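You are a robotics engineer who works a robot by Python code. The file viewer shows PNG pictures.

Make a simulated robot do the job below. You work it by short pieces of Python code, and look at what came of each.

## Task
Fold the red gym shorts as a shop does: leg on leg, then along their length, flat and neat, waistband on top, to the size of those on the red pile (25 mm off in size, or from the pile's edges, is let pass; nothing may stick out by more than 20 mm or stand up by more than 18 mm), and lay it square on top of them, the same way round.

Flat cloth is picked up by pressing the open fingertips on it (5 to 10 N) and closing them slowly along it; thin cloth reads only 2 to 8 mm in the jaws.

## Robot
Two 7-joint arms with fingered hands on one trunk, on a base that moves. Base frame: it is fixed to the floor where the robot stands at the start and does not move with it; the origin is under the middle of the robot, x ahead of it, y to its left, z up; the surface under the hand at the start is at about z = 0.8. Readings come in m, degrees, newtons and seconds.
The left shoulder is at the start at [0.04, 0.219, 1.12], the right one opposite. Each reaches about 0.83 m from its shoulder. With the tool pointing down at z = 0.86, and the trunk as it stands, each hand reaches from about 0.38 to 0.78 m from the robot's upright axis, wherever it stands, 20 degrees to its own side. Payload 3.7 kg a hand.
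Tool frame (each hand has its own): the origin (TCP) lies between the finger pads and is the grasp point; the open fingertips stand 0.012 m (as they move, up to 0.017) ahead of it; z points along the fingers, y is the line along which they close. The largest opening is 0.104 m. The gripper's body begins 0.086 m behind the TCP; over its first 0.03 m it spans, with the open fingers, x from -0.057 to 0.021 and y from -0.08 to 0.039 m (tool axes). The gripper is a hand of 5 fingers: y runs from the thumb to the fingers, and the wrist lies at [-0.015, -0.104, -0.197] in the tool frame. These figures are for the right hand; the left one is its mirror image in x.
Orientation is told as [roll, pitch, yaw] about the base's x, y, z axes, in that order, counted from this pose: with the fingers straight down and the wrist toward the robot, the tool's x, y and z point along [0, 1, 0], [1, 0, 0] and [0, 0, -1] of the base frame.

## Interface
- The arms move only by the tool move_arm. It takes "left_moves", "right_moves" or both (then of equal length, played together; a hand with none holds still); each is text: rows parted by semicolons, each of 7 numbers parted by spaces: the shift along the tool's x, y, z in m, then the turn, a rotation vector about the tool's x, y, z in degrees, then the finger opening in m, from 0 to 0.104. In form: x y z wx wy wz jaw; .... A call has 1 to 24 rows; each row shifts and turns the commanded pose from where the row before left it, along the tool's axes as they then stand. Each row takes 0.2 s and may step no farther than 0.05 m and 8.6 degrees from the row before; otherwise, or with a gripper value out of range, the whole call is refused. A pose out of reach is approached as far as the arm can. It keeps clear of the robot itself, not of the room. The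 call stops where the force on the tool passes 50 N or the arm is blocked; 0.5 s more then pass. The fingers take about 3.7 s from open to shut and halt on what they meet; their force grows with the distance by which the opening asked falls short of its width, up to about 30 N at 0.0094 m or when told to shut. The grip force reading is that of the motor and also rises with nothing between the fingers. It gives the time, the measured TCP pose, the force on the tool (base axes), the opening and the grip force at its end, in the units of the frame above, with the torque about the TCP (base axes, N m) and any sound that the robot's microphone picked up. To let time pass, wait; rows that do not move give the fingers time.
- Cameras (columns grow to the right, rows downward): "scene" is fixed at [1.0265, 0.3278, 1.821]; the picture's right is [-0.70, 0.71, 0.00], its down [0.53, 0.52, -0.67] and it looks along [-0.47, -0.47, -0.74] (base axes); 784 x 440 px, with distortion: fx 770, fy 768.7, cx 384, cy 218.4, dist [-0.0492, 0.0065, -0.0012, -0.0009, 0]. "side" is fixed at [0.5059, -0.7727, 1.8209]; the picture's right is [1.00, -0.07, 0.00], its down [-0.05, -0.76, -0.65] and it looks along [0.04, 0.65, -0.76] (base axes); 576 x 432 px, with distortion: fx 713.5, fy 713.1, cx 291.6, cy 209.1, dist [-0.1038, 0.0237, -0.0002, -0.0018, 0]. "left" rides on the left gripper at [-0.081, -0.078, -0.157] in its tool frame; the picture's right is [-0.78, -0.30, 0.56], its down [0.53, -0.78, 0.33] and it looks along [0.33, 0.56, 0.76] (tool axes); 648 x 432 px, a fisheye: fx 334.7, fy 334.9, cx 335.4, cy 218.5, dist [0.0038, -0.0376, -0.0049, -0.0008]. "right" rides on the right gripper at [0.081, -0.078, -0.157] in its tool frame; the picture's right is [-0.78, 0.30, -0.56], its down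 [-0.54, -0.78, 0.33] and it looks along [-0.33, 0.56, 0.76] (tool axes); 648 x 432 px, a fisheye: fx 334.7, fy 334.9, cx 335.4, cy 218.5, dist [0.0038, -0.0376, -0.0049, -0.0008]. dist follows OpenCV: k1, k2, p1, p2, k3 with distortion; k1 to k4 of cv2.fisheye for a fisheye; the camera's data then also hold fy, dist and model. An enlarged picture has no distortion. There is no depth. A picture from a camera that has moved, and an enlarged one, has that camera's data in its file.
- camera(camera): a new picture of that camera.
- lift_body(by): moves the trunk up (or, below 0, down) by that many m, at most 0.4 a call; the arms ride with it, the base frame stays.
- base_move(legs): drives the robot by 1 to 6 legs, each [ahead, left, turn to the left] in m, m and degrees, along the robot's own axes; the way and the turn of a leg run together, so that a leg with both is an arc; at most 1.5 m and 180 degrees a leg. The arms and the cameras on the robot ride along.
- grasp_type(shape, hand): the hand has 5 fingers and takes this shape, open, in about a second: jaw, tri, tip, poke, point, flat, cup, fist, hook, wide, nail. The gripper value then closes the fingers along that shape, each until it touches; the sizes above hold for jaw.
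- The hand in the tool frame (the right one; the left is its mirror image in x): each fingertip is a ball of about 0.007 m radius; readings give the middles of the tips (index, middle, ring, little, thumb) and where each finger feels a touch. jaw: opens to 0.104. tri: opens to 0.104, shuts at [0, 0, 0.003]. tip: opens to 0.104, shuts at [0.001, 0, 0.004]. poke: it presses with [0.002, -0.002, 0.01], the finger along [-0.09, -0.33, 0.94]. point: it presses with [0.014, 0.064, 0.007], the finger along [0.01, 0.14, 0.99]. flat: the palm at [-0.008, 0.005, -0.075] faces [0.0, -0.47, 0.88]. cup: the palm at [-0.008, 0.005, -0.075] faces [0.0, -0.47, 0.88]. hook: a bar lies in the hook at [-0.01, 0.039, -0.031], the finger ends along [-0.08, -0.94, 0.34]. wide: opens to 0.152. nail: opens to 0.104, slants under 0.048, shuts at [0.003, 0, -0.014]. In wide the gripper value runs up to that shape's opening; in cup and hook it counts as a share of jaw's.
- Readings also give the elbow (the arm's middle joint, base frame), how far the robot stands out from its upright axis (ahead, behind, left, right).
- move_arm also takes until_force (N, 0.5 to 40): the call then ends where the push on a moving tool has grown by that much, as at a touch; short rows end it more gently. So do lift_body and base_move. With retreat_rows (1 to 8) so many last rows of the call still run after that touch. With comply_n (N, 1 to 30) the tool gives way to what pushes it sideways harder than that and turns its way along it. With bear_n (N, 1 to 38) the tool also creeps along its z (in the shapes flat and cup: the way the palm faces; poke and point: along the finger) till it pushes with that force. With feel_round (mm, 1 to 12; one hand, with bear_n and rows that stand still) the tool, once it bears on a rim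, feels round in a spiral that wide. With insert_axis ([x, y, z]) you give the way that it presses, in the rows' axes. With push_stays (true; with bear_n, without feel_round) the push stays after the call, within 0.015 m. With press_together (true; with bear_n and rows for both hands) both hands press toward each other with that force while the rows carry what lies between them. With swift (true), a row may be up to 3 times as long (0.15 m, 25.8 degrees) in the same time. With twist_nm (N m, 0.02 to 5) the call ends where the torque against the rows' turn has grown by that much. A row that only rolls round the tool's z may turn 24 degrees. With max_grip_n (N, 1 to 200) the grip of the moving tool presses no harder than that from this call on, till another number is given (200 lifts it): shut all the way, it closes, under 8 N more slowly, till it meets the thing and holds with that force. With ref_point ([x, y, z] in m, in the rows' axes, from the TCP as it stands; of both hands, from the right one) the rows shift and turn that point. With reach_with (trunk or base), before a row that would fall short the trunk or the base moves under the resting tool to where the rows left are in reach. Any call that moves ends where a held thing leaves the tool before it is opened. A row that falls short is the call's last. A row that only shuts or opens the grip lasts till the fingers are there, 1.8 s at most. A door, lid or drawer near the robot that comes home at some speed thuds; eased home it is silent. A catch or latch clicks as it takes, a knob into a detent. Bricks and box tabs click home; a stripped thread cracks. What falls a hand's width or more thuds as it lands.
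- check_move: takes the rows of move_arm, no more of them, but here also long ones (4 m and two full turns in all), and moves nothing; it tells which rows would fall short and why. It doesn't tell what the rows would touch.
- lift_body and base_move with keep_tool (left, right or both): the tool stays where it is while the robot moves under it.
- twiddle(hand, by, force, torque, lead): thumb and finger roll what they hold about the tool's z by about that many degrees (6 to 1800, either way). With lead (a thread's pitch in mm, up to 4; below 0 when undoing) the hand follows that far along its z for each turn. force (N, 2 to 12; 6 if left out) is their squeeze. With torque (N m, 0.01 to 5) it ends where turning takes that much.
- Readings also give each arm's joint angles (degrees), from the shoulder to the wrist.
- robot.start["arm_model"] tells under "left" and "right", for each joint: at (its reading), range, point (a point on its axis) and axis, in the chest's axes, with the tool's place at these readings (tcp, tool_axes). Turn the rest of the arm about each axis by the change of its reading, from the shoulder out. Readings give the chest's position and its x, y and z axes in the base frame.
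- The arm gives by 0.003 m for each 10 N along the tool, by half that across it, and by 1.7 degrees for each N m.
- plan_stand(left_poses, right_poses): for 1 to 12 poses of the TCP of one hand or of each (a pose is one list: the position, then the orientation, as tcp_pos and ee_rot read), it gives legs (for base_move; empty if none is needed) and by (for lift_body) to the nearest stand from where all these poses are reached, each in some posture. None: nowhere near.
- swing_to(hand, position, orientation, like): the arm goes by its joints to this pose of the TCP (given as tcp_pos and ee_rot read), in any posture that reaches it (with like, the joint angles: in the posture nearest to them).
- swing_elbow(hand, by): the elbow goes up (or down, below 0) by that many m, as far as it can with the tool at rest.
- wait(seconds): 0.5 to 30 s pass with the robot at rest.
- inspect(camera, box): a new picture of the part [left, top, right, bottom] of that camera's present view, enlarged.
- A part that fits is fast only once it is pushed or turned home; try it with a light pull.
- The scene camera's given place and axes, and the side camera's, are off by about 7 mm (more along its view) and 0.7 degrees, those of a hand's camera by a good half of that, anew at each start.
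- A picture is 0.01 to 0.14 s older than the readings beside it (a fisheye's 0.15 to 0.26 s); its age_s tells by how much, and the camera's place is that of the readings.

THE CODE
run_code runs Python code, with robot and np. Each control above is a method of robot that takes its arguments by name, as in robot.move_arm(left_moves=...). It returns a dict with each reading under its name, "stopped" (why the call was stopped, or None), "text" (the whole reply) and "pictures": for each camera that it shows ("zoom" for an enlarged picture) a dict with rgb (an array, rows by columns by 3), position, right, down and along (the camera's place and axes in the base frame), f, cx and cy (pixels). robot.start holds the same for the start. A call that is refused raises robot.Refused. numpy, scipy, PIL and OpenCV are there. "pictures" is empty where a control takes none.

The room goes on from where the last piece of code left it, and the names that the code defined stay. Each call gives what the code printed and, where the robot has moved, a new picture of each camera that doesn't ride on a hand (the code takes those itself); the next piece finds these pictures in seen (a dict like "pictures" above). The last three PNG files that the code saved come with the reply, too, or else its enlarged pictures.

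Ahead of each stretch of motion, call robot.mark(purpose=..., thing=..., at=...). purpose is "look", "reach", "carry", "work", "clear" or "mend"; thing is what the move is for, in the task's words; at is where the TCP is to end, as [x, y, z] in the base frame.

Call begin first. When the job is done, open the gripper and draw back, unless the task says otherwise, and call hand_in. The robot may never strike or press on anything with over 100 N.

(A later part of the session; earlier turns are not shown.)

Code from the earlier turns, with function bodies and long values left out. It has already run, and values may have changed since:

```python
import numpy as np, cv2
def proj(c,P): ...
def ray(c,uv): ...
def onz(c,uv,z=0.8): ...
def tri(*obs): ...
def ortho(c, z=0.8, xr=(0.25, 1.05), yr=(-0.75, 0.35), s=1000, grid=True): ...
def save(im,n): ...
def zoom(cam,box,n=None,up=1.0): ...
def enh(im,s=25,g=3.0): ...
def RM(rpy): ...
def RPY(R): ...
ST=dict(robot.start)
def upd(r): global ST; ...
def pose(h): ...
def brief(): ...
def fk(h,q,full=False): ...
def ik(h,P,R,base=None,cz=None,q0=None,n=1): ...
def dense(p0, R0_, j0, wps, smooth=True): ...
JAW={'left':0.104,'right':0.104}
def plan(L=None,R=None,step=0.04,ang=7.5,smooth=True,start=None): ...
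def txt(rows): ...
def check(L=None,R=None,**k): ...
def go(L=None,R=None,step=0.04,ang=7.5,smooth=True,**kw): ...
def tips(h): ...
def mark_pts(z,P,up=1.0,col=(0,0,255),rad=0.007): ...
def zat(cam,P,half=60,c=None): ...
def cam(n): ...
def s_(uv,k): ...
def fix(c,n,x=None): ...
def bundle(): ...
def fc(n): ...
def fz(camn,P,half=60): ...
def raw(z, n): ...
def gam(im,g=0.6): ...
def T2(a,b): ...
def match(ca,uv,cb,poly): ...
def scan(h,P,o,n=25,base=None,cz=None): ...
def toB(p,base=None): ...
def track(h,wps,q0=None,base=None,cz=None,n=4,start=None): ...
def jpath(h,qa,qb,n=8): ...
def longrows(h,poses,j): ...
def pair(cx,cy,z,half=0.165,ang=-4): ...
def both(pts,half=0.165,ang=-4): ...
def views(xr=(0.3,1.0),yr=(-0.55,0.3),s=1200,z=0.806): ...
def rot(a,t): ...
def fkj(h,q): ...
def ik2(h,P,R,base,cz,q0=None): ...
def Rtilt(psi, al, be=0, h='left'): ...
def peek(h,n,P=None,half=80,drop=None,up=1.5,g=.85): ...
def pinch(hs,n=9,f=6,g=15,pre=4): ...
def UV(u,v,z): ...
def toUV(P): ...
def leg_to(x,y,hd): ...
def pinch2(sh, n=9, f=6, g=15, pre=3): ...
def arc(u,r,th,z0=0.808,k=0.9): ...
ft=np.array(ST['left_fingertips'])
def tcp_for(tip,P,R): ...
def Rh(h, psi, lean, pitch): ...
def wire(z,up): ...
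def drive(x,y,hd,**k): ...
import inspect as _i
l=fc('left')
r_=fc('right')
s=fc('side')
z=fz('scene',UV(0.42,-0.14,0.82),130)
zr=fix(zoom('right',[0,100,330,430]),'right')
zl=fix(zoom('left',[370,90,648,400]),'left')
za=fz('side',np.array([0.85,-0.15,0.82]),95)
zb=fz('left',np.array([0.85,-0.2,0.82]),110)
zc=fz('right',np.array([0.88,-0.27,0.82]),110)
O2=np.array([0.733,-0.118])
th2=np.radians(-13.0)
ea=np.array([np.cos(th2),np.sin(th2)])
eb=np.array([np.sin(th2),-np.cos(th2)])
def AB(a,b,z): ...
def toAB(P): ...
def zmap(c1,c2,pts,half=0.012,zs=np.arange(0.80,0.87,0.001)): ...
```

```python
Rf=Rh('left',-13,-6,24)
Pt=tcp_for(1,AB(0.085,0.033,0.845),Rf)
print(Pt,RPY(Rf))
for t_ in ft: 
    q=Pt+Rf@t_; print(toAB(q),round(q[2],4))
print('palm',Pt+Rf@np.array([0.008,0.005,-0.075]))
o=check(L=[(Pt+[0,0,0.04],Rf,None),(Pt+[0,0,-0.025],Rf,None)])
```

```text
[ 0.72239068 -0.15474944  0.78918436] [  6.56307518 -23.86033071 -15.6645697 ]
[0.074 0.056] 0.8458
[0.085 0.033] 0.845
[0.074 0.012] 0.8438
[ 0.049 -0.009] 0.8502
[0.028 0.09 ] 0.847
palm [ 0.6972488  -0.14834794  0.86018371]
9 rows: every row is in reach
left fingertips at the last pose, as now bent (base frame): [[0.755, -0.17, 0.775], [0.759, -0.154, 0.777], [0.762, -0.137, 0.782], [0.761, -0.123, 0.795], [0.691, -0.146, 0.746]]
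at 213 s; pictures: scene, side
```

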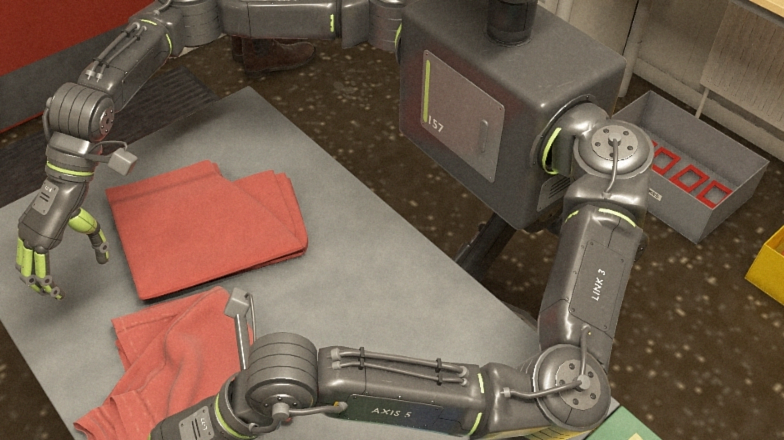

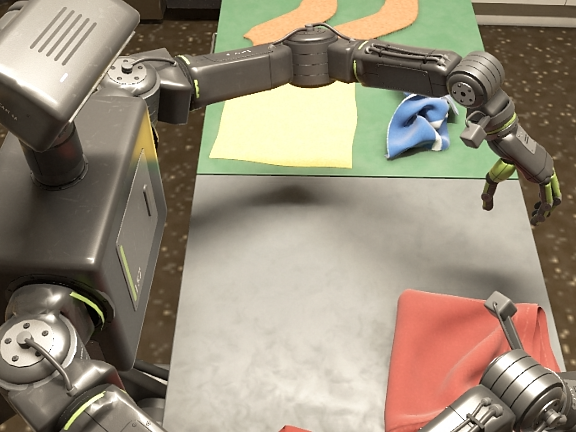

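```python
robot.mark(purpose='reach',thing='red gym shorts: top layer by the fold',at=[float(x) for x in Pt+[0,0,-0.02]])
r=robot.grasp_type(shape='flat',hand='left'); upd(r); JAW['left']=0.096
r=go(L=[(Pt+[0.01,0.005,0.06],Rf,0.096),(Pt+[0,0,0.012],Rf,0.096)],step=0.035)
l0=fc('left')
r=go(L=[(Pt+[0,0,-0.03],Rf,0.096)],step=0.004,smooth=False,until_force=3)
brief(); print(np.round(tips('left'),4), ST.get('left_touch'))
l=fc('left'); r_=fc('right'); s=fc('side')
save(gam(l0['rgb'],0.9),'a'); save(gam(l['rgb'],0.9),'b'); save(gam(r_['rgb'],0.9),'c')
```

```text
t 219.6 stopped: None base [0.2483, -0.1695, -7.1] chest [0.2501, -0.1708, 1.1308]
left [0.7229, -0.1551, 0.7599] [6.4, -24.0, -15.2] F [-0.9, 0.3, 3.0] w 0.0 g 0.0 q [45.5, 33.6, -87.9, 114.2, -14.9, -78.7, 83.1]
right [0.8542, -0.4179, 0.9808] [8.7, -0.3, 6.1] F [0.2, -0.3, 0.3] w 0.0582 g 0.1 q [91.8, 39.0, -84.7, 77.7, 79.8, -59.6, 30.6]
[[ 0.7947 -0.1904  0.8205]
 [ 0.8102 -0.1698  0.8223]
 [ 0.8067 -0.1461  0.825 ]
 [ 0.7868 -0.1199  0.8306]
 [ 0.7435 -0.208   0.823 ]] None
at 220 s; pictures: scene, side, a.png, b.png, c.png
```

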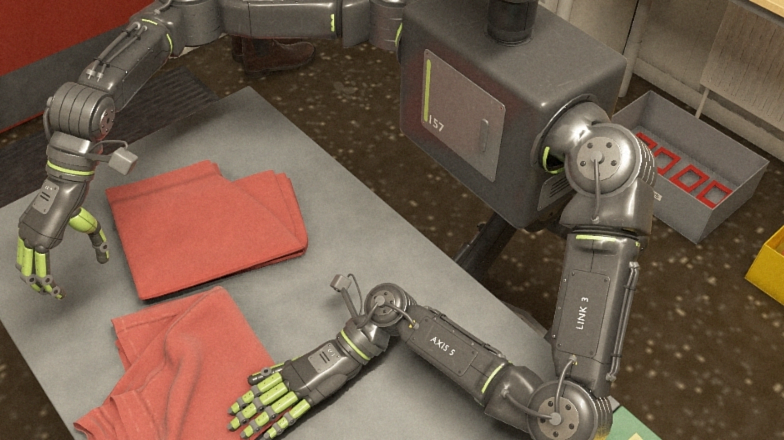

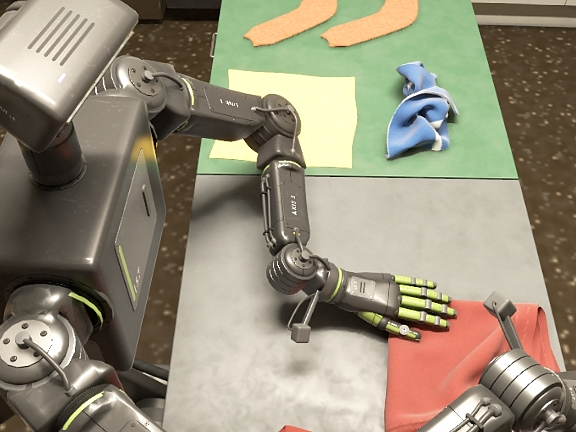

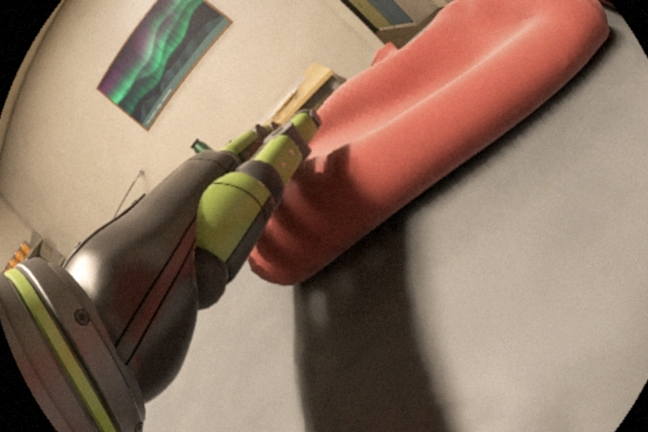

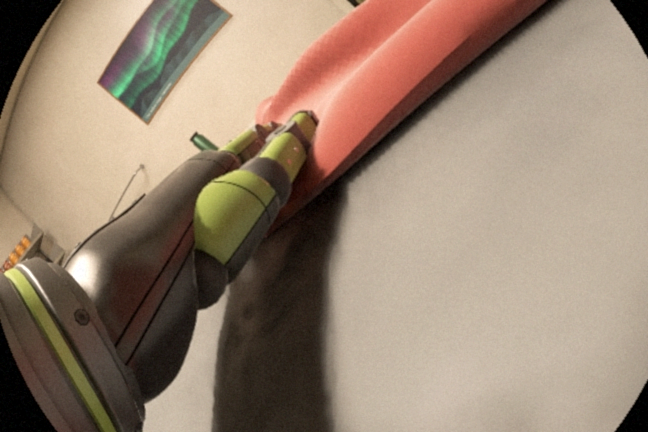

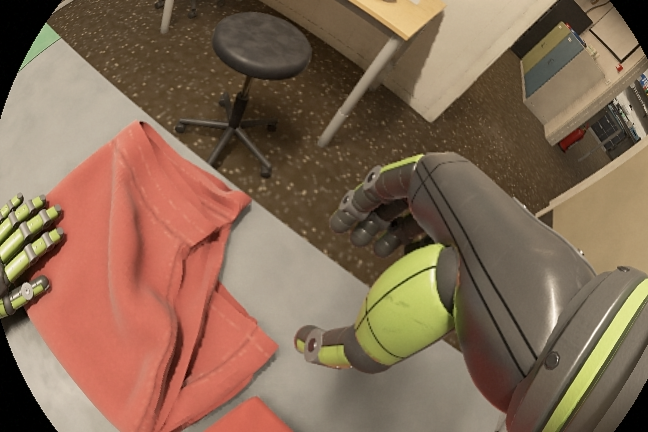

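```python
s0=s; r0=r_; c0=fc('scene'); l0=l
zs0=fz('side',AB(0.06,0.06,0.815),60)
P0=pose('left')[0].copy()
e3=np.array([ea[0],ea[1],0])
robot.mark(purpose='work',thing='red gym shorts: roll the fold square',at=[float(x) for x in P0+0.056*e3])
r=go(L=[(P0+0.024*e3+[0,0,-0.0005],Rf,0.096)],step=0.004,smooth=False)
brief(); print(np.round(tips('left'),4))
l=fc('left'); r_=fc('right'); s=fc('side'); c=fc('scene')
zs1=fz('side',AB(0.06,0.06,0.815),60)
save(np.hstack([zs0['rgb'],zs1['rgb']]),'a'); save(gam(l['rgb'],0.9),'b'); save(gam(r_['rgb'],0.9),'c')
```

```text
t 221.4 stopped: None base [0.2483, -0.1695, -7.1] chest [0.2502, -0.1709, 1.1307]
left [0.7461, -0.1601, 0.7588] [6.6, -23.9, -15.9] F [-1.8, 0.8, 2.8] w 0.096 g 0.1 q [47.0, 32.6, -86.5, 110.0, -12.8, -74.7, 81.8]
right [0.8545, -0.4177, 0.9807] [8.7, -0.3, 6.1] F [0.3, 0.0, 0.4] w 0.0582 g 0.1 q [91.8, 38.9, -84.7, 77.6, 79.8, -59.6, 30.6]
[[ 0.8176 -0.1964  0.8192]
 [ 0.8333 -0.176   0.8211]
 [ 0.83   -0.1523  0.8239]
 [ 0.8105 -0.1259  0.8296]
 [ 0.7667 -0.2132  0.8209]]
at 222 s; pictures: scene, side, a.png, b.png, c.png
```

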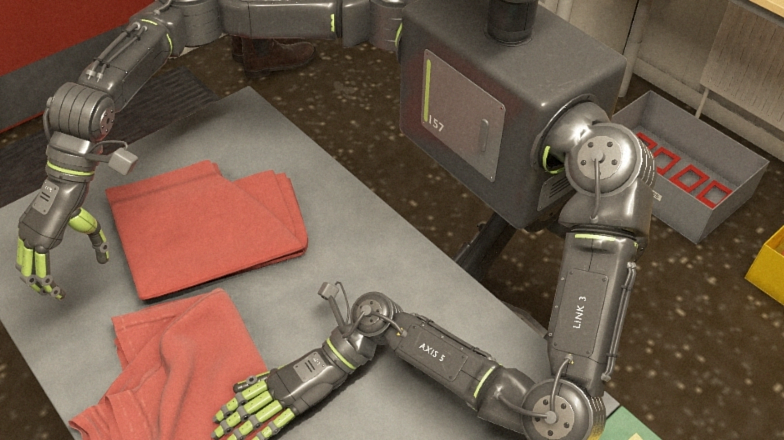

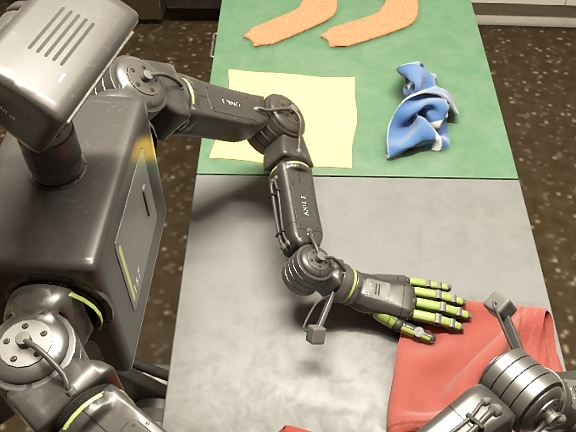

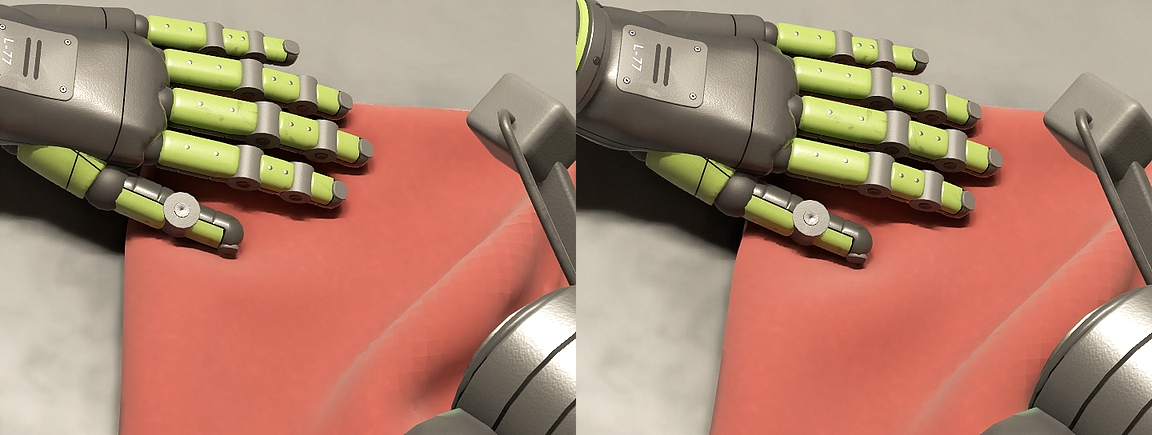

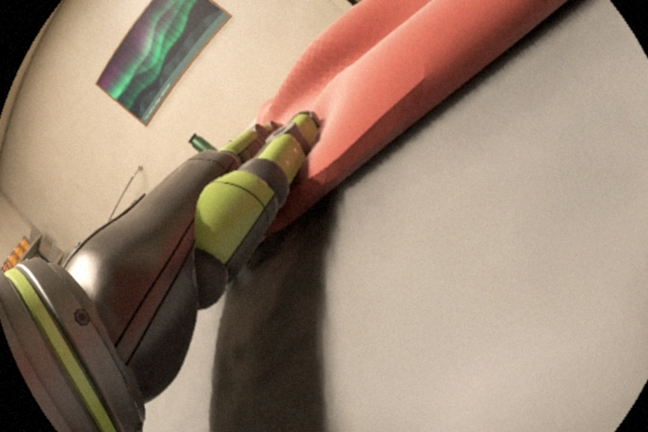

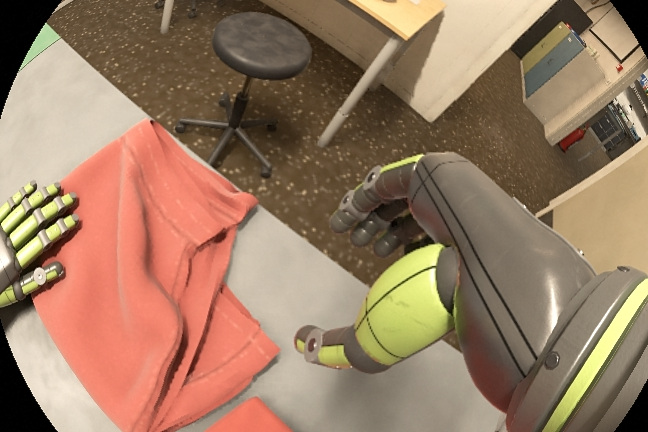

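```python
OP=np.array([0.782,-0.446]); pa=np.array([-0.345,-0.938]); pa/=np.linalg.norm(pa); pb=np.array([pa[1],-pa[0]])
print(pb)
def PF(a,b,z):
    p=OP+a*pa+b*pb; return np.array([p[0],p[1],z])
def toPF(P):
    d=np.array(P[:2])-OP; return np.round([d@pa,d@pb],3)
PSI=np.degrees(np.arctan2(pa[1],pa[0])); print(PSI)
am=robot.start['arm_model']
for h in ('left','right'):
    print(h,[j['range'] for j in (am[h]['joints'] if isinstance(am[h],dict) and 'joints' in am[h] else [])] or am[h])
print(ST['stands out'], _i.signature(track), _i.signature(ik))
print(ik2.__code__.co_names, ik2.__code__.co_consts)
```

```text
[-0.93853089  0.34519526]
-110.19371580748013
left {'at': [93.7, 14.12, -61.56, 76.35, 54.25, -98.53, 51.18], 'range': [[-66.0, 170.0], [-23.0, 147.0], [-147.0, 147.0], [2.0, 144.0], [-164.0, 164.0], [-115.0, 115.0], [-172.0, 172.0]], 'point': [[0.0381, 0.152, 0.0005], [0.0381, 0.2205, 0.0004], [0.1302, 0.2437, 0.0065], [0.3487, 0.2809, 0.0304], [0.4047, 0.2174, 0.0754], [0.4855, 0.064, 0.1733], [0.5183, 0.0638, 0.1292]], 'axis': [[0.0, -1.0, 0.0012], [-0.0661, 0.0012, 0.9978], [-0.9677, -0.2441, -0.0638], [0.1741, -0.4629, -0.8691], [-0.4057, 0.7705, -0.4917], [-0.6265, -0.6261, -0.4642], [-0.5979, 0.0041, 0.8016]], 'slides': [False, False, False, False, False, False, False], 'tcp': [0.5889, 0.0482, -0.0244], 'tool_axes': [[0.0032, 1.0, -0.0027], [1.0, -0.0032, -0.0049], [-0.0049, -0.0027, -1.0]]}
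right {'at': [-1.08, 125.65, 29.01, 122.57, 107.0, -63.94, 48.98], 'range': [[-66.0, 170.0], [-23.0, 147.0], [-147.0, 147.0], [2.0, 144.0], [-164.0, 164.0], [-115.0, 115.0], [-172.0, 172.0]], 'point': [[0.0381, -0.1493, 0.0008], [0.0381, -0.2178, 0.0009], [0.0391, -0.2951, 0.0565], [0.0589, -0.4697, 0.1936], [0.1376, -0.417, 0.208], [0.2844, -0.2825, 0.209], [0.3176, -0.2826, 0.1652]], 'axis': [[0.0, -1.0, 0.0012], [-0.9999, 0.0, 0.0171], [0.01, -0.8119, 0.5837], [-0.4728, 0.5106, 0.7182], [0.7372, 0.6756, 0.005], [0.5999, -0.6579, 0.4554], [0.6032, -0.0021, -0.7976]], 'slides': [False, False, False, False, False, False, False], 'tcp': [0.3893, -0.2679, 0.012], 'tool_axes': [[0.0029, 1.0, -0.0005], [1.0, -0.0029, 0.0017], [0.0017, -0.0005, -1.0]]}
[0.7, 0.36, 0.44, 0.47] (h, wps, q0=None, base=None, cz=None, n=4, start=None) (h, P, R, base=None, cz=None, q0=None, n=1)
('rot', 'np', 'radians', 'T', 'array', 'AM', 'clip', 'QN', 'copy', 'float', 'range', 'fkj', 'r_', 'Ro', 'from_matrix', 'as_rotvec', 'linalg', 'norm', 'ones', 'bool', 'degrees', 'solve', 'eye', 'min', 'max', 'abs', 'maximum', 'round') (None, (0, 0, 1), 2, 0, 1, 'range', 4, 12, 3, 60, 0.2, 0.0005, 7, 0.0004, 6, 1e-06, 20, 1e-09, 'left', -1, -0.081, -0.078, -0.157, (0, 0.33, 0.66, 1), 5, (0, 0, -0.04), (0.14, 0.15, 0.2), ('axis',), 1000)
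at 222 s; pictures: none, as the robot has not moved
```

```python
qL0=np.array([80.,40,-60,115,60,-88,60]); qR0=np.array([95.,40,-82,115,68,-76,70])
rng=np.array(am['left']['range'])
def path_eval(base,cz,bL=0.045,bR=0.22,yl=0,yr=0,pit=0,verbose=False):
    worst=0; mm=999; cl=9
    for h,b,q,y in (('left',bL,qL0,yl),('right',bR,qR0,yr)):
        q=q.copy()
        # pre-turn
        hd=base[2]
        seq=[]
        for f in (0.33,0.66):
            c0_=np.array([base[0]+0.48*np.cos(np.radians(hd)),base[1]+0.48*np.sin(np.radians(hd))])
            c1_=PF(0.29,0.1325,0)[:2]; cc=c0_+(c1_-c0_)*f; ps=(hd-10)+(PSI-(hd-10))*f
            e=np.array([np.sin(np.radians(ps)),-np.cos(np.radians(ps))])
            p=cc+e*(b-0.1325); seq.append((np.array([p[0],p[1],1.09]),ps+y,0))
        seq+= [(PF(0.29,b,1.09),PSI+y,0),(PF(0.26,b,1.045),PSI+y,0),(PF(0.15,b,0.95),PSI+y,pit/2),(PF(0.04,b,0.85),PSI+y,pit),(PF(-0.04,b,0.85),PSI+y,pit)]
        for P,ps,pt in seq:
            e,q,c_=ik2(h,P,Rh(h,ps,9,pt),base,cz,q)
            m=min((q-rng[:,0]).min(),(rng[:,1]-q).min())
            worst=max(worst,e); mm=min(mm,m); cl=min(cl,c_)
            if verbose: print(h,np.round(P,3),e,q,c_)
    return worst,mm,cl
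res=[]
for hd in (-50,-65,-80):
    for x in (0.12,0.18):
        for y in (-0.05,-0.15,-0.25,-0.35):
            for cz in (1.22,):
                w,m,c_=path_eval((x,y,hd),cz); print(hd,x,y,cz,round(w,1),m,c_)
```

```text
-50 0.12 -0.05 1.22 127.7 4.0 0.169
-50 0.12 -0.15 1.22 100.9 4.0 0.166
-50 0.12 -0.25 1.22 154.9 4.0 0.117
-50 0.12 -0.35 1.22 194.0 4.0 0.05
-50 0.18 -0.05 1.22 107.6 4.0 0.16
-50 0.18 -0.15 1.22 55.9 4.0 0.133
-50 0.18 -0.25 1.22 95.8 4.0 0.1
-50 0.18 -0.35 1.22 149.5 4.0 0.053
-65 0.12 -0.05 1.22 141.7 4.0 0.139
-65 0.12 -0.15 1.22 178.6 4.0 0.143
-65 0.12 -0.25 1.22 219.0 4.0 0.073
-65 0.12 -0.35 1.22 237.7 4.0 0.0
-65 0.18 -0.05 1.22 89.0 4.0 0.162
-65 0.18 -0.15 1.22 114.8 4.0 0.11
-65 0.18 -0.25 1.22 155.9 4.0 0.039
-65 0.18 -0.35 1.22 182.2 4.0 0.004
-80 0.12 -0.05 1.22 220.8 4.0 0.1
-80 0.12 -0.15 1.22 242.2 4.0 0.036
-80 0.12 -0.25 1.22 231.5 4.0 0.015
-80 0.12 -0.35 1.22 248.3 4.0 0.032
-80 0.18 -0.05 1.22 169.7 4.0 0.13
-80 0.18 -0.15 1.22 188.7 4.0 0.04
-80 0.18 -0.25 1.22 186.8 4.0 0.0
-80 0.18 -0.35 1.22 212.1 4.0 0.0
at 222 s; pictures: none, as the robot has not moved
```

```python
path_eval((0.18,-0.15,-50),1.22,verbose=True)
print()
path_eval((0.24,-0.2,-35),1.22,verbose=True)
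for a_,z_ in ((0.29,1.09),(0.04,0.85)):
    o=robot.plan_stand(left_poses=[list(PF(a_,0.045,z_))+list(RPY(Rh('left',PSI,9,0)))],right_poses=[list(PF(a_,0.22,z_))+list(RPY(Rh('right',PSI,9,0)))])
    print(o['text'])
```

```text
left [ 0.596 -0.548  1.09 ] 0.1 [ 80.  29. -62.  87.  69. -75.  29.] 0.276
left [ 0.621 -0.625  1.09 ] 0.1 [ 85.  12. -61.  48.  82. -72.  -9.] 0.243
left [ 0.64  -0.703  1.09 ] 46.6 [ 92.  -5. -57.  12.  89. -68. -44.] 0.214
left [ 0.65  -0.674  1.045] 32.4 [ 88.  -3. -57.  12.  89. -69. -48.] 0.218
left [ 0.688 -0.571  0.95 ] 0.3 [ 76.  11. -56.  25.  91. -73. -53.] 0.236
left [ 0.726 -0.468  0.85 ] 0.3 [ 60.  28. -54.  43.  93. -69. -57.] 0.255
left [ 0.754 -0.393  0.85 ] 0.4 [ 54.  40. -51.  54.  97. -71. -59.] 0.283
right [ 0.426 -0.589  1.09 ] 0.2 [ 97.  33. -86. 113.  60. -97. 106.] 0.22
right [ 0.447 -0.615  1.09 ] 0.2 [  97.   25.  -87.  101.   60. -104.  116.] 0.239
right [ 0.475 -0.642  1.09 ] 0.3 [  97.   16.  -88.   83.   60. -109.  123.] 0.247
right [ 0.486 -0.614  1.045] 0.1 [  92.   13.  -90.   85.   58. -109.  129.] 0.243
right [ 0.524 -0.511  0.95 ] 0.0 [  82.   -2.  -95.   80.   54. -109.  143.] 0.214
right [ 0.562 -0.408  0.85 ] 3.2 [  60.  -19.  -90.   62.   31. -109.  141.] 0.153
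right [ 0.589 -0.333  0.85 ] 55.9 [  64.  -19.  -99.   69.   43. -105.  154.] 0.133

left [ 0.688 -0.505  1.09 ] 0.1 [ 80.  24. -64.  90.  68. -76.  33.] 0.263
left [ 0.671 -0.602  1.09 ] 0.0 [ 84.   4. -64.  56.  81. -72.  -2.] 0.227
left [ 0.64  -0.703  1.09 ] 37.8 [ 95. -19. -90.  12. 126. -66. -45.] 0.19
left [ 0.65  -0.674  1.045] 21.6 [  94.  -19. -117.   12.  152.  -65.  -50.] 0.192
left [ 0.688 -0.571  0.95 ] 0.3 [  92.    2. -119.   41.  150.  -54.  -54.] 0.225
left [ 0.726 -0.468  0.85 ] 0.2 [  84.   18. -120.   54.  148.  -45.  -65.] 0.253
left [ 0.754 -0.393  0.85 ] 0.3 [  85.   30. -120.   63.  147.  -46.  -70.] 0.279
right [ 0.528 -0.575  1.09 ] 0.0 [  97.   42.  -85.  125.   62. -102.  112.] 0.195
right [ 0.496 -0.608  1.09 ] 0.0 [ 101.   43.  -89.  124.   67. -111.  130.] 0.199
right [ 0.475 -0.642  1.09 ] 0.3 [ 113.   41. -105.  117.   79. -110.  148.] 0.216
right [ 0.486 -0.614  1.045] 0.1 [ 108.   36. -107.  118.   77. -108.  156.] 0.21
right [ 0.524 -0.511  0.95 ] 11.6 [  89.   17. -103.  110.   70. -111.  168.] 0.209
right [ 0.562 -0.408  0.85 ] 20.3 [  71.   -2. -103.   88.   58. -111.  168.] 0.191
right [ 0.589 -0.333  0.85 ] 20.4 [  70.  -19. -105.   72.   62. -111.  168.] 0.172
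legs: [[0.075, -0.225, 0.0], [0.0, 0.0, -30.0]]
by: 0.0
legs: [[0.15, -0.075, 0.0]]
by: 0.0
at 222 s; pictures: scene, side
```

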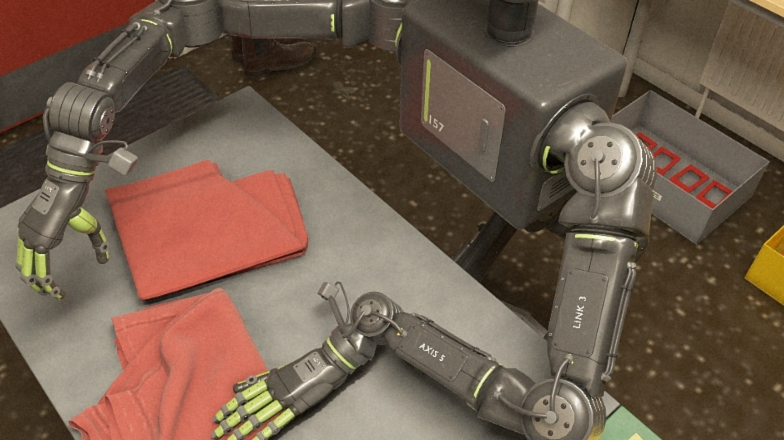

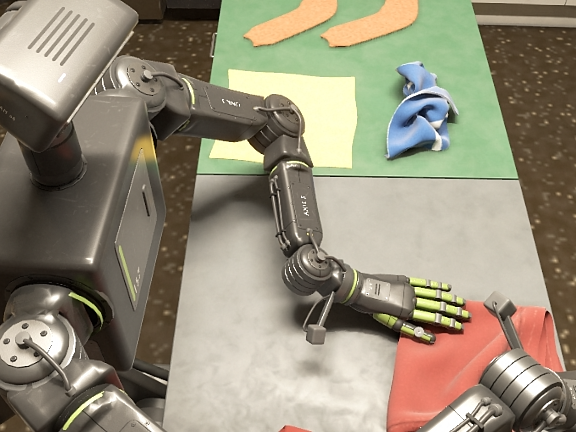

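```python
import time, itertools
def path_eval(base,cz,bL=0.045,bR=0.22,yl=0,yr=0,pit=0,lnL=9,lnR=9,verbose=False,hs=('left','right')):
    out={}
    for h,b,q,y,ln in (('left',bL,qL0,yl,lnL),('right',bR,qR0,yr,lnR)):
        if h not in hs: continue
        worst=0; mm=999; cl=9
        q=q.copy(); hd=base[2]; seq=[]
        for f in (0.5,):
            c0_=np.array([base[0]+0.48*np.cos(np.radians(hd)),base[1]+0.48*np.sin(np.radians(hd))])
            c1_=PF(0.27,0.1325,0)[:2]; cc=c0_+(c1_-c0_)*f; ps=(hd-10)+(PSI-(hd-10))*f
            e=np.array([np.sin(np.radians(ps)),-np.cos(np.radians(ps))])
            p=cc+e*(b-0.1325); seq.append((np.array([p[0],p[1],1.09]),ps+y,0))
        seq+= [(PF(0.27,b,1.08),PSI+y,5),(PF(0.15,b,0.95),PSI+y,pit/2),(PF(0.04,b,0.85),PSI+y,pit),(PF(-0.02,b,0.85),PSI+y,pit)]
        for P,ps,pt in seq:
            e,q,c_=ik2(h,P,Rh(h,ps,ln,pt),base,cz,q)
            m=min((q-rng[:,0]).min(),(rng[:,1]-q).min())
            worst=max(worst,e); mm=min(mm,m); cl=min(cl,c_)
            if verbose: print(h,np.round(P,3),e,q,c_)
        out[h]=(round(float(worst),1),float(mm),float(cl))
    return out
t0=time.time(); res=[]
for hd in (-35,-45,-55,-65):
  for x in (0.22,0.27):
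    for y in (-0.12,-0.2,-0.28):
      for cz in (1.2,):
        o=path_eval((x,y,hd),cz,hs=('left',))
        o1=path_eval((x,y,hd),cz,yr=15,hs=('right',)); o2=path_eval((x,y,hd),cz,yr=28,hs=('right',))
        print(hd,x,y,cz,o['left'],o1['right'],o2['right'])
print(time.time()-t0)
```

```text
-35 0.22 -0.12 1.2 (75.0, 4.0, 0.191) (0.1, 4.0, 0.198) (0.4, 8.0, 0.185)
-35 0.22 -0.2 1.2 (26.9, 4.0, 0.194) (0.2, 4.0, 0.152) (0.5, 4.0, 0.139)
-35 0.22 -0.28 1.2 (0.2, 22.0, 0.22) (21.5, 4.0, 0.119) (7.9, 4.0, 0.102)
-35 0.27 -0.12 1.2 (72.4, 4.0, 0.191) (0.1, 4.0, 0.157) (0.2, 4.0, 0.144)
-35 0.27 -0.2 1.2 (13.3, 4.0, 0.19) (13.7, 4.0, 0.124) (0.4, 4.0, 0.098)
-35 0.27 -0.28 1.2 (0.3, 24.0, 0.223) (28.1, 4.0, 0.095) (4.5, 4.0, 0.056)
-45 0.22 -0.12 1.2 (47.5, 10.0, 0.205) (0.1, 8.0, 0.178) (0.2, 13.0, 0.169)
-45 0.22 -0.2 1.2 (1.1, 10.0, 0.21) (6.6, 4.0, 0.13) (0.2, 6.0, 0.115)
-45 0.22 -0.28 1.2 (0.4, 39.0, 0.252) (47.6, 4.0, 0.089) (31.3, 4.0, 0.077)
-45 0.27 -0.12 1.2 (32.3, 4.0, 0.164) (0.3, 4.0, 0.143) (0.2, 7.0, 0.134)
-45 0.27 -0.2 1.2 (0.5, 23.0, 0.221) (0.1, 4.0, 0.087) (0.2, 4.0, 0.077)
-45 0.27 -0.28 1.2 (0.3, 38.0, 0.248) (37.7, 4.0, 0.055) (23.9, 4.0, 0.04)
-55 0.22 -0.12 1.2 (21.1, 10.0, 0.219) (0.5, 4.0, 0.152) (0.1, 7.0, 0.145)
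-55 0.22 -0.2 1.2 (0.4, 39.0, 0.253) (33.4, 4.0, 0.099) (16.3, 4.0, 0.091)
-55 0.22 -0.28 1.2 (0.2, 38.0, 0.285) (76.4, 4.0, 0.072) (65.1, 4.0, 0.053)
-55 0.27 -0.12 1.2 (6.1, 10.0, 0.213) (0.1, 7.0, 0.119) (0.1, 12.0, 0.115)
-55 0.27 -0.2 1.2 (0.2, 38.0, 0.254) (17.7, 4.0, 0.069) (0.9, 4.0, 0.056)
-55 0.27 -0.28 1.2 (0.4, 37.0, 0.237) (56.9, 4.0, 0.031) (39.5, 4.0, 0.024)
-65 0.22 -0.12 1.2 (0.2, 24.0, 0.249) (48.3, 4.0, 0.128) (14.5, 4.0, 0.119)
-65 0.22 -0.2 1.2 (0.5, 38.0, 0.291) (74.8, 4.0, 0.07) (65.5, 4.0, 0.065)
-65 0.22 -0.28 1.2 (0.2, 31.0, 0.282) (108.3, 4.0, 0.0) (98.8, 4.0, 0.013)
-65 0.27 -0.12 1.2 (0.4, 39.0, 0.255) (3.7, 4.0, 0.099) (0.1, 5.0, 0.091)
-65 0.27 -0.2 1.2 (0.2, 38.0, 0.261) (36.7, 4.0, 0.046) (16.6, 4.0, 0.037)
-65 0.27 -0.28 1.2 (0.3, 36.0, 0.238) (62.1, 4.0, 0.0) (46.0, 4.0, 0.0)
3.519258499145508
at 222 s; pictures: none, as the robot has not moved
```

```python
res=[]
for hd,x,y,cz in itertools.product((-48,-53,-58),(0.22,0.25),(-0.13,-0.15,-0.17),(1.13,1.18,1.225)):
    o=path_eval((x,y,hd),cz,hs=('left',))['left']
    for yr,ln in ((15,9),(15,14),(25,9),(25,14)):
        o1=path_eval((x,y,hd),cz,yr=yr,lnR=ln,hs=('right',))['right']
        res.append((max(o[0],o1[0]),-min(o[1],o1[1]),hd,x,y,cz,yr,ln,o,o1))
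ok=[r_x for r_x in res if r_x[0]<1]
ok.sort(key=lambda t:t[1])
for t in ok[:25]: print(t[2:])
print(path_eval((0.25,-0.16,-54),1.2,yr=20,lnR=12,verbose=True))
```

```text
(-53, 0.25, -0.15, 1.225, 25, 14, (0.5, 19.0, 0.221), (0.1, 11.0, 0.099))
(-53, 0.25, -0.15, 1.18, 25, 14, (0.8, 10.0, 0.213), (0.1, 10.0, 0.099))
(-48, 0.25, -0.17, 1.225, 25, 9, (0.5, 16.0, 0.213), (0.3, 9.0, 0.106))
(-48, 0.25, -0.17, 1.225, 25, 14, (0.5, 16.0, 0.213), (0.2, 9.0, 0.096))
(-58, 0.25, -0.13, 1.18, 25, 14, (0.4, 14.0, 0.223), (0.1, 9.0, 0.103))
(-58, 0.25, -0.13, 1.225, 25, 14, (0.3, 21.0, 0.229), (0.1, 9.0, 0.103))
(-53, 0.25, -0.15, 1.18, 25, 9, (0.8, 10.0, 0.213), (0.2, 8.0, 0.109))
(-53, 0.25, -0.15, 1.225, 25, 9, (0.5, 19.0, 0.221), (0.2, 8.0, 0.109))
(-53, 0.25, -0.17, 1.225, 25, 14, (0.4, 30.0, 0.234), (0.2, 8.0, 0.084))
(-53, 0.25, -0.15, 1.225, 15, 14, (0.5, 19.0, 0.221), (0.1, 7.0, 0.103))
(-53, 0.25, -0.17, 1.13, 25, 14, (0.4, 25.0, 0.223), (0.3, 7.0, 0.084))
(-53, 0.25, -0.17, 1.18, 25, 14, (0.4, 29.0, 0.231), (0.1, 7.0, 0.084))
(-48, 0.25, -0.17, 1.225, 15, 14, (0.5, 16.0, 0.213), (0.1, 6.0, 0.101))
(-58, 0.25, -0.13, 1.18, 25, 9, (0.4, 14.0, 0.223), (0.1, 6.0, 0.112))
(-58, 0.25, -0.13, 1.225, 25, 9, (0.3, 21.0, 0.229), (0.1, 6.0, 0.112))
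(-58, 0.25, -0.15, 1.18, 25, 14, (0.4, 33.0, 0.24), (0.1, 6.0, 0.087))
(-58, 0.25, -0.15, 1.225, 25, 14, (0.5, 35.0, 0.243), (0.1, 6.0, 0.087))
(-53, 0.25, -0.15, 1.18, 15, 9, (0.8, 10.0, 0.213), (0.1, 5.0, 0.117))
(-53, 0.25, -0.15, 1.18, 15, 14, (0.8, 10.0, 0.213), (0.1, 5.0, 0.103))
(-53, 0.25, -0.15, 1.225, 15, 9, (0.5, 19.0, 0.221), (0.1, 5.0, 0.117))
(-53, 0.25, -0.17, 1.13, 25, 9, (0.4, 25.0, 0.223), (0.4, 5.0, 0.095))
(-53, 0.25, -0.17, 1.18, 25, 9, (0.4, 29.0, 0.231), (0.3, 5.0, 0.095))
(-53, 0.25, -0.17, 1.225, 25, 9, (0.4, 30.0, 0.234), (0.2, 5.0, 0.095))
(-58, 0.25, -0.13, 1.18, 15, 14, (0.4, 14.0, 0.223), (0.1, 5.0, 0.107))
(-58, 0.25, -0.13, 1.225, 15, 14, (0.3, 21.0, 0.229), (0.1, 5.0, 0.107))
left [ 0.636 -0.597  1.09 ] 0.5 [ 82.  26. -62.  81.  75. -75.  20.] 0.272
left [ 0.647 -0.684  1.08 ] 0.2 [ 88.   5. -57.  33.  90. -73. -31.] 0.231
left [ 0.688 -0.571  0.95 ] 0.0 [ 68.  28. -59.  65.  88. -69. -26.] 0.266
left [ 0.726 -0.468  0.85 ] 0.1 [ 52.  43. -57.  76.  91. -62. -35.] 0.292
left [ 0.747 -0.412  0.85 ] 0.2 [ 47.  52. -54.  82.  95. -61. -39.] 0.3
right [ 0.461 -0.605  1.09 ] 0.0 [ 97.  39. -83. 117.  63. -88.  94.] 0.215
right [ 0.482 -0.623  1.08 ] 0.0 [  98.   27.  -88.  110.   56. -103.  117.] 0.223
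right [ 0.524 -0.511  0.95 ] 0.0 [  84.   11.  -96.  109.   49. -104.  136.] 0.187
right [ 0.562 -0.408  0.85 ] 0.0 [  72.   -8. -106.   95.   41. -103.  147.] 0.126
right [ 0.582 -0.351  0.85 ] 0.1 [  70.  -18. -106.   88.   42. -106.  149.] 0.096
{'left': (0.5, 28.0, 0.231), 'right': (0.1, 5.0, 0.096)}
at 222 s; pictures: none, as the robot has not moved
```

```python
O2=np.array([0.756,-0.124]); th2=np.radians(-17.5)
ea=np.array([np.cos(th2),np.sin(th2)]); eb=np.array([np.sin(th2),-np.cos(th2)])
robot.mark(purpose='reach',thing='red gym shorts: fold edge',at=[float(x) for x in AB(0.01,0.045,0.82)])
RgL=Rh('left',-17.5,8,16); RgR=Rh('right',-17.5+12,9,16)
P0=pose('left')[0].copy()
r=go(L=[(P0+[0,0,0.03],Rf,0.096),(AB(-0.005,0.04,0.885),Rh('left',-17.5,4,18),0.096)],
     R=[(AB(0.11,0.245,0.96),Rh('right',0,9,6),0.055),(AB(-0.005,0.22,0.90),RgR,0.05)],step=0.035)
r=robot.grasp_type(shape='jaw',hand='left'); upd(r); JAW['left']=0.104
brief()
l=fc('left'); r_=fc('right'); s=fc('side'); c=fc('scene')
save(gam(l['rgb'],0.9),'a'); save(gam(r_['rgb'],0.9),'b')
```

```text
t 224.8 stopped: None base [0.2483, -0.1695, -7.1] chest [0.25, -0.1705, 1.1309]
left [0.7381, -0.1616, 0.8833] [-3.7, -18.0, -15.9] F [-0.2, 0.0, 0.0] w 0.0976 g 0.0 q [59.1, 39.5, -75.3, 124.7, 15.9, -77.4, 74.7]
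right [0.6858, -0.3313, 0.9005] [9.4, -15.8, -8.3] F [0.2, 0.4, 1.1] w 0.0504 g 0.1 q [76.7, 47.4, -92.7, 133.5, 21.3, -79.1, 96.6]
at 225 s; pictures: scene, side, a.png, b.png
```

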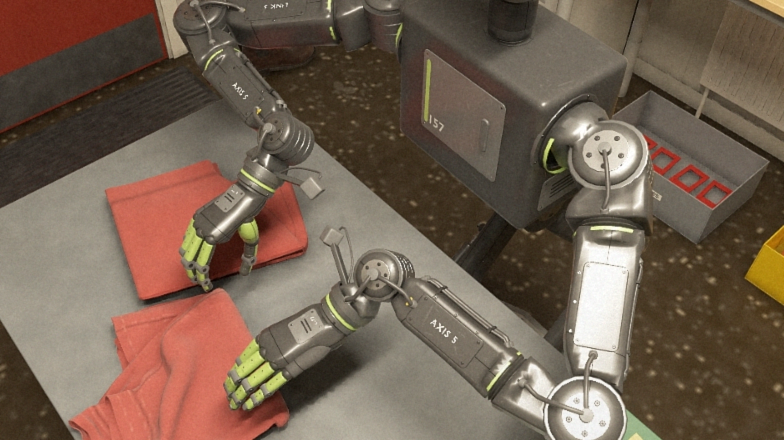

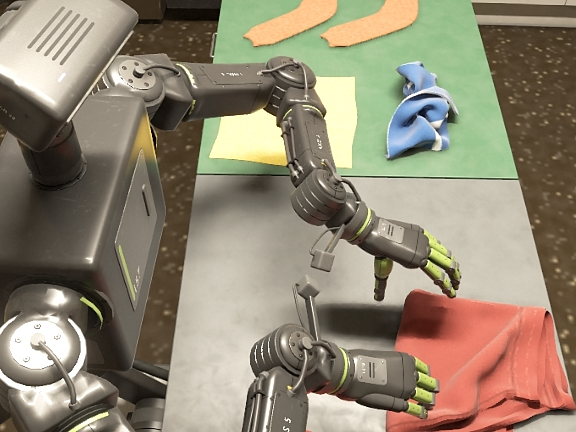

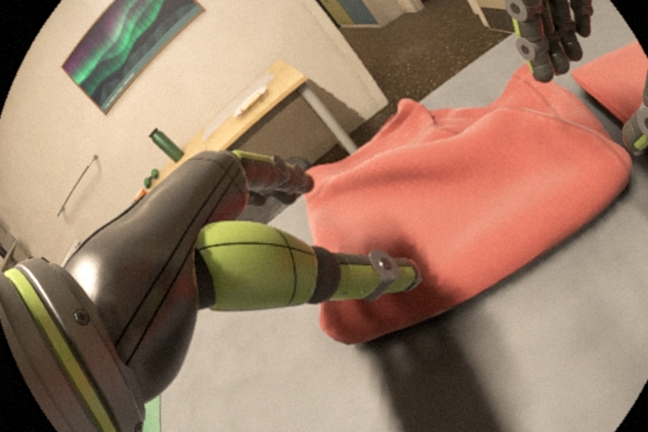

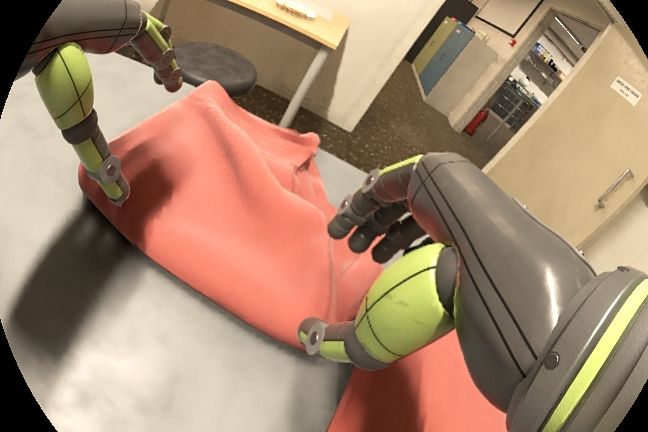

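```python
def redmask(rgb):
    a=rgb.astype(float); return (a[...,0]>1.45*a[...,1])&(a[...,0]>45)
def edge_a(cc,b,z,a0=-0.04,a1=0.06,F=None):
    F=F or AB
    m=redmask(cc['rgb'])
    for a in np.arange(a0,a1,0.0005):
        u,v=proj(cc,F(a,b,z))
        ui,vi=int(round(u)),int(round(v))
        if 0<=ui<m.shape[1] and 0<=vi<m.shape[0] and m[vi,ui]: return round(a,4)
    return None
for b in (0.01,0.03,0.05,0.09,0.13,0.17,0.2,0.22,0.24,0.26):
    print(b,[edge_a(cc,b,0.808) for cc in (s,c,l,r_)])
z=fz('side',AB(0.11,0.1,0.82),110); save(z['rgb'],'a')
z=fz('scene',AB(0.08,0.17,0.82),110); save(z['rgb'],'b')
for h in ('left','right'):
    P,R=pose(h); print(h,np.round((tips(h)-P)@R,4))
```

```text
Traceback (most recent call last):
  File "code107", line 12, in <module>
    print(b,[edge_a(cc,b,0.808) for cc in (s,c,l,r_)])
             ~~~~~~^^^^^^^^^^^^
  File "code107", line 7, in edge_a
    u,v=proj(cc,F(a,b,z))
    ^^^
ValueError: not enough values to unpack (expected 2, got 1)
at 225 s; pictures: none, as the robot has not moved
```

```python
def edge_a(cc,b,z,a0=-0.04,a1=0.06,F=None):
    F=F or AB
    m=redmask(cc['rgb'])
    for a in np.arange(a0,a1,0.0005):
        u,v=np.ravel(proj(cc,F(a,b,z)))[:2]
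        ui,vi=int(round(u)),int(round(v))
        if 0<=ui<m.shape[1] and 0<=vi<m.shape[0] and m[vi,ui]: return round(float(a),4)
    return None
for b in (0.01,0.03,0.05,0.09,0.13,0.17,0.2,0.22,0.24,0.26):
    print(b,[edge_a(cc,b,0.808) for cc in (s,c,l,r_)])
z=fz('side',AB(0.11,0.1,0.82),110); save(z['rgb'],'a')
z=fz('scene',AB(0.08,0.17,0.82),110); save(z['rgb'],'b')
for h in ('left','right'):
    P,R=pose(h)
    R=R if np.shape(R)==(3,3) else RM(R)
    print(h,np.round((tips(h)-P)@R,4))
```

```text
0.01 [-0.0125, -0.0055, -0.0065, -0.0105]
0.03 [-0.013, -0.014, -0.0085, -0.0125]
0.05 [-0.015, -0.013, -0.011, -0.0135]
0.09 [-0.0175, 0.057, -0.0135, -0.015]
0.13 [0.044, 0.0325, -0.013, -0.014]
0.17 [0.0585, -0.0105, -0.011, -0.011]
0.2 [0.048, -0.0105, -0.01, -0.01]
0.22 [-0.01, -0.0095, -0.0095, -0.0085]
0.24 [-0.0085, -0.0085, -0.0065, -0.0055]
0.26 [None, -0.007, -0.0015, 0.03]
left [[-0.0058  0.0616  0.0015]
 [ 0.0106  0.0631  0.0039]
 [ 0.028   0.0679 -0.0027]
 [ 0.0439  0.0589 -0.0221]
 [-0.0092 -0.0517  0.0042]]
right [[ 0.0055  0.0316  0.0046]
 [-0.0115  0.0321  0.0037]
 [-0.0281  0.0332  0.0001]
 [-0.043   0.0353 -0.0125]
 [-0.0002 -0.0332  0.0026]]
at 227 s; pictures: a.png, b.png
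```

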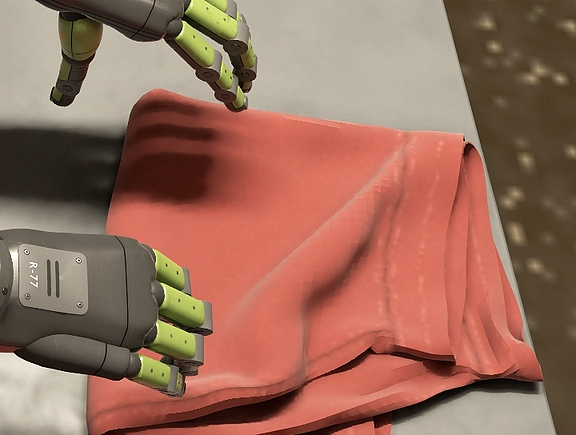

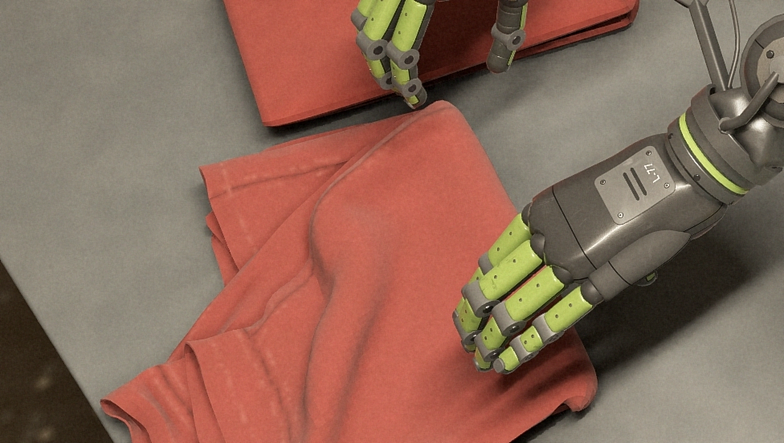

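```python
GL=AB(-0.005,0.045,0.829); GR=AB(-0.004,0.215,0.829)
r=go(L=[(AB(-0.005,0.043,0.86),RgL,0.06),(GL,RgL,0.05)],R=[(AB(-0.005,0.217,0.865),RgR,0.05),(GR,RgR,0.05)],step=0.007)
brief()
t='; '.join(['0 0 0 0 0 0 0.05']*5)
r=robot.move_arm(left_moves=t,right_moves=t,bear_n=6); upd(r)
brief()
for h in ('left','right'): print(h,[tuple(np.r_[toAB(q),round(q[2],4)].tolist()) for q in tips(h)], r.get(h+'_touch'))
l=fc('left'); r_=fc('right')
save(gam(l['rgb'],0.9),'a'); save(gam(r_['rgb'],0.9),'b')
```

```text
t 231.8 stopped: None base [0.2483, -0.1695, -7.1] chest [0.25, -0.1705, 1.1308]
left [0.7374, -0.1653, 0.8293] [-8.5, -16.0, -15.5] F [-0.3, 0.3, 0.5] w 0.0478 g 0.1 q [52.0, 40.5, -75.8, 119.7, 11.8, -67.1, 76.9]
right [0.6873, -0.3277, 0.8288] [9.4, -15.8, -7.8] F [0.1, 0.3, 1.2] w 0.0504 g 0.0 q [68.0, 45.5, -97.9, 127.3, 8.6, -73.7, 100.3]
t 233.2 stopped: None base [0.2483, -0.1695, -7.1] chest [0.2497, -0.1705, 1.1308]
left [0.74, -0.1678, 0.8196] [-8.5, -16.1, -15.5] F [-0.6, 0.2, 3.0] w 0.0498 g 0.0 q [51.0, 39.7, -76.1, 118.0, 10.4, -65.9, 77.1]
right [0.6891, -0.3271, 0.8234] [9.4, -15.8, -7.8] F [0.0, 0.2, 1.2] w 0.0504 g 0.1 q [67.3, 45.1, -98.0, 126.4, 7.9, -73.3, 100.4]
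left [(0.03, 0.052, 0.8263), (0.029, 0.035, 0.8237), (0.029, 0.019, 0.8241), (0.027, 0.002, 0.8343), (-0.032, 0.049, 0.8077)] [None, None, None, None, [0.0054, -0.035, 0.0102]]
right [(0.027, 0.202, 0.8285), (0.031, 0.219, 0.8268), (0.035, 0.236, 0.8279), (0.037, 0.252, 0.8381), (-0.034, 0.219, 0.8119)] None
at 233 s; pictures: scene, side, a.png, b.png
```

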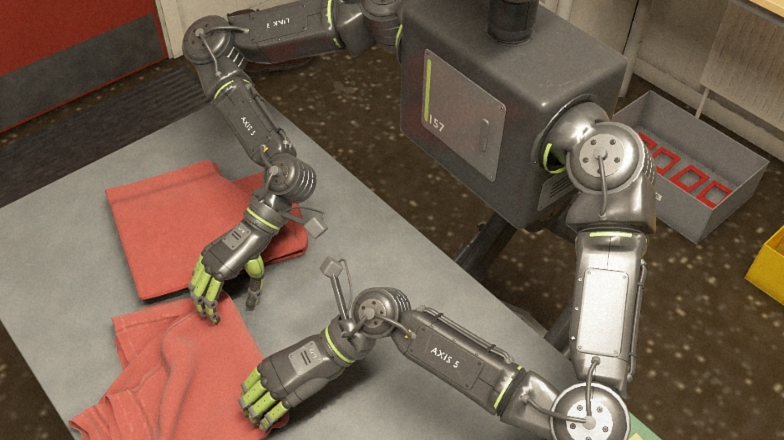

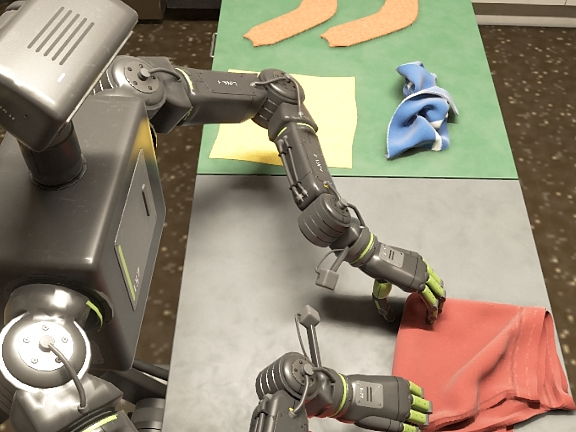

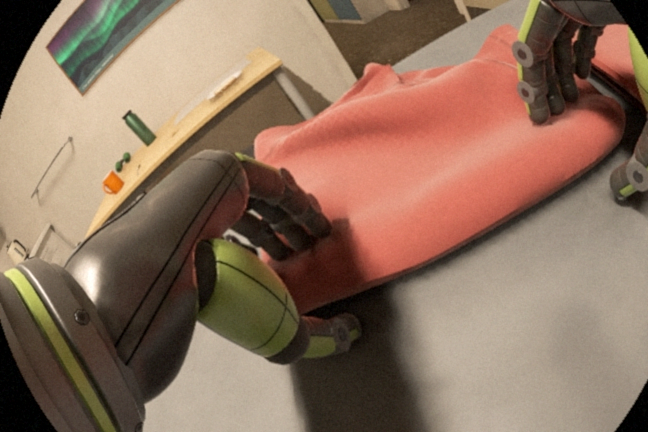

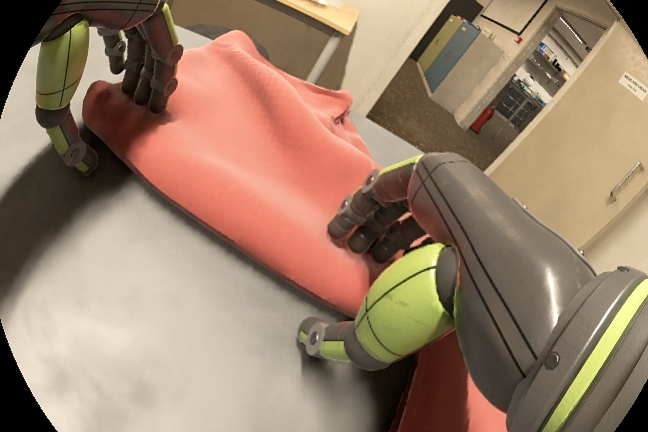

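```python
robot.mark(purpose='reach',thing='red gym shorts: fold edge',at=[float(x) for x in AB(0.017,0.045,0.818)])
r=go(L=[(AB(-0.002,0.046,0.8175),Rh('left',-17.5,8,13),0.048),(AB(0.005,0.046,0.816),Rh('left',-17.5,8,14),0.036)],
     R=[(AB(-0.002,0.215,0.818),Rh('right',-5.5,9,13),0.048),(AB(0.005,0.214,0.816),Rh('right',-5.5,9,14),0.036)],step=0.002,smooth=False)
brief()
for h in ('left','right'): print(h,[tuple(np.r_[toAB(q),round(q[2],4)].tolist()) for q in tips(h)], r.get(h+'_touch'))
l=fc('left'); r_=fc('right')
save(gam(l['rgb'],0.9),'a'); save(gam(r_['rgb'],0.9),'b')
```

```text
t 235.1 stopped: None base [0.2483, -0.1695, -7.1] chest [0.2494, -0.1704, 1.1307]
left [0.7467, -0.1693, 0.8168] [-8.5, -13.4, -15.5] F [-0.5, 0.3, 4.6] w 0.0348 g 0.1 q [52.5, 38.6, -75.6, 115.3, 15.2, -65.7, 74.9]
right [0.6965, -0.3301, 0.8162] [9.3, -13.8, -7.7] F [0.4, 0.7, 3.6] w 0.0362 g 0.1 q [67.6, 44.9, -97.4, 123.8, 10.9, -70.8, 98.9]
left [(0.029, 0.052, 0.8199), (0.03, 0.035, 0.8167), (0.03, 0.019, 0.818), (0.029, 0.001, 0.829), (-0.02, 0.047, 0.8079)] [None, None, None, None, [0.0054, -0.0275, 0.0116]]
right [(0.029, 0.204, 0.8195), (0.033, 0.219, 0.8157), (0.035, 0.237, 0.8178), (0.037, 0.254, 0.8271), (-0.018, 0.218, 0.8078)] [None, None, None, None, [-0.0062, -0.0257, 0.0114]]
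at 235 s; pictures: scene, side, a.png, b.png
```

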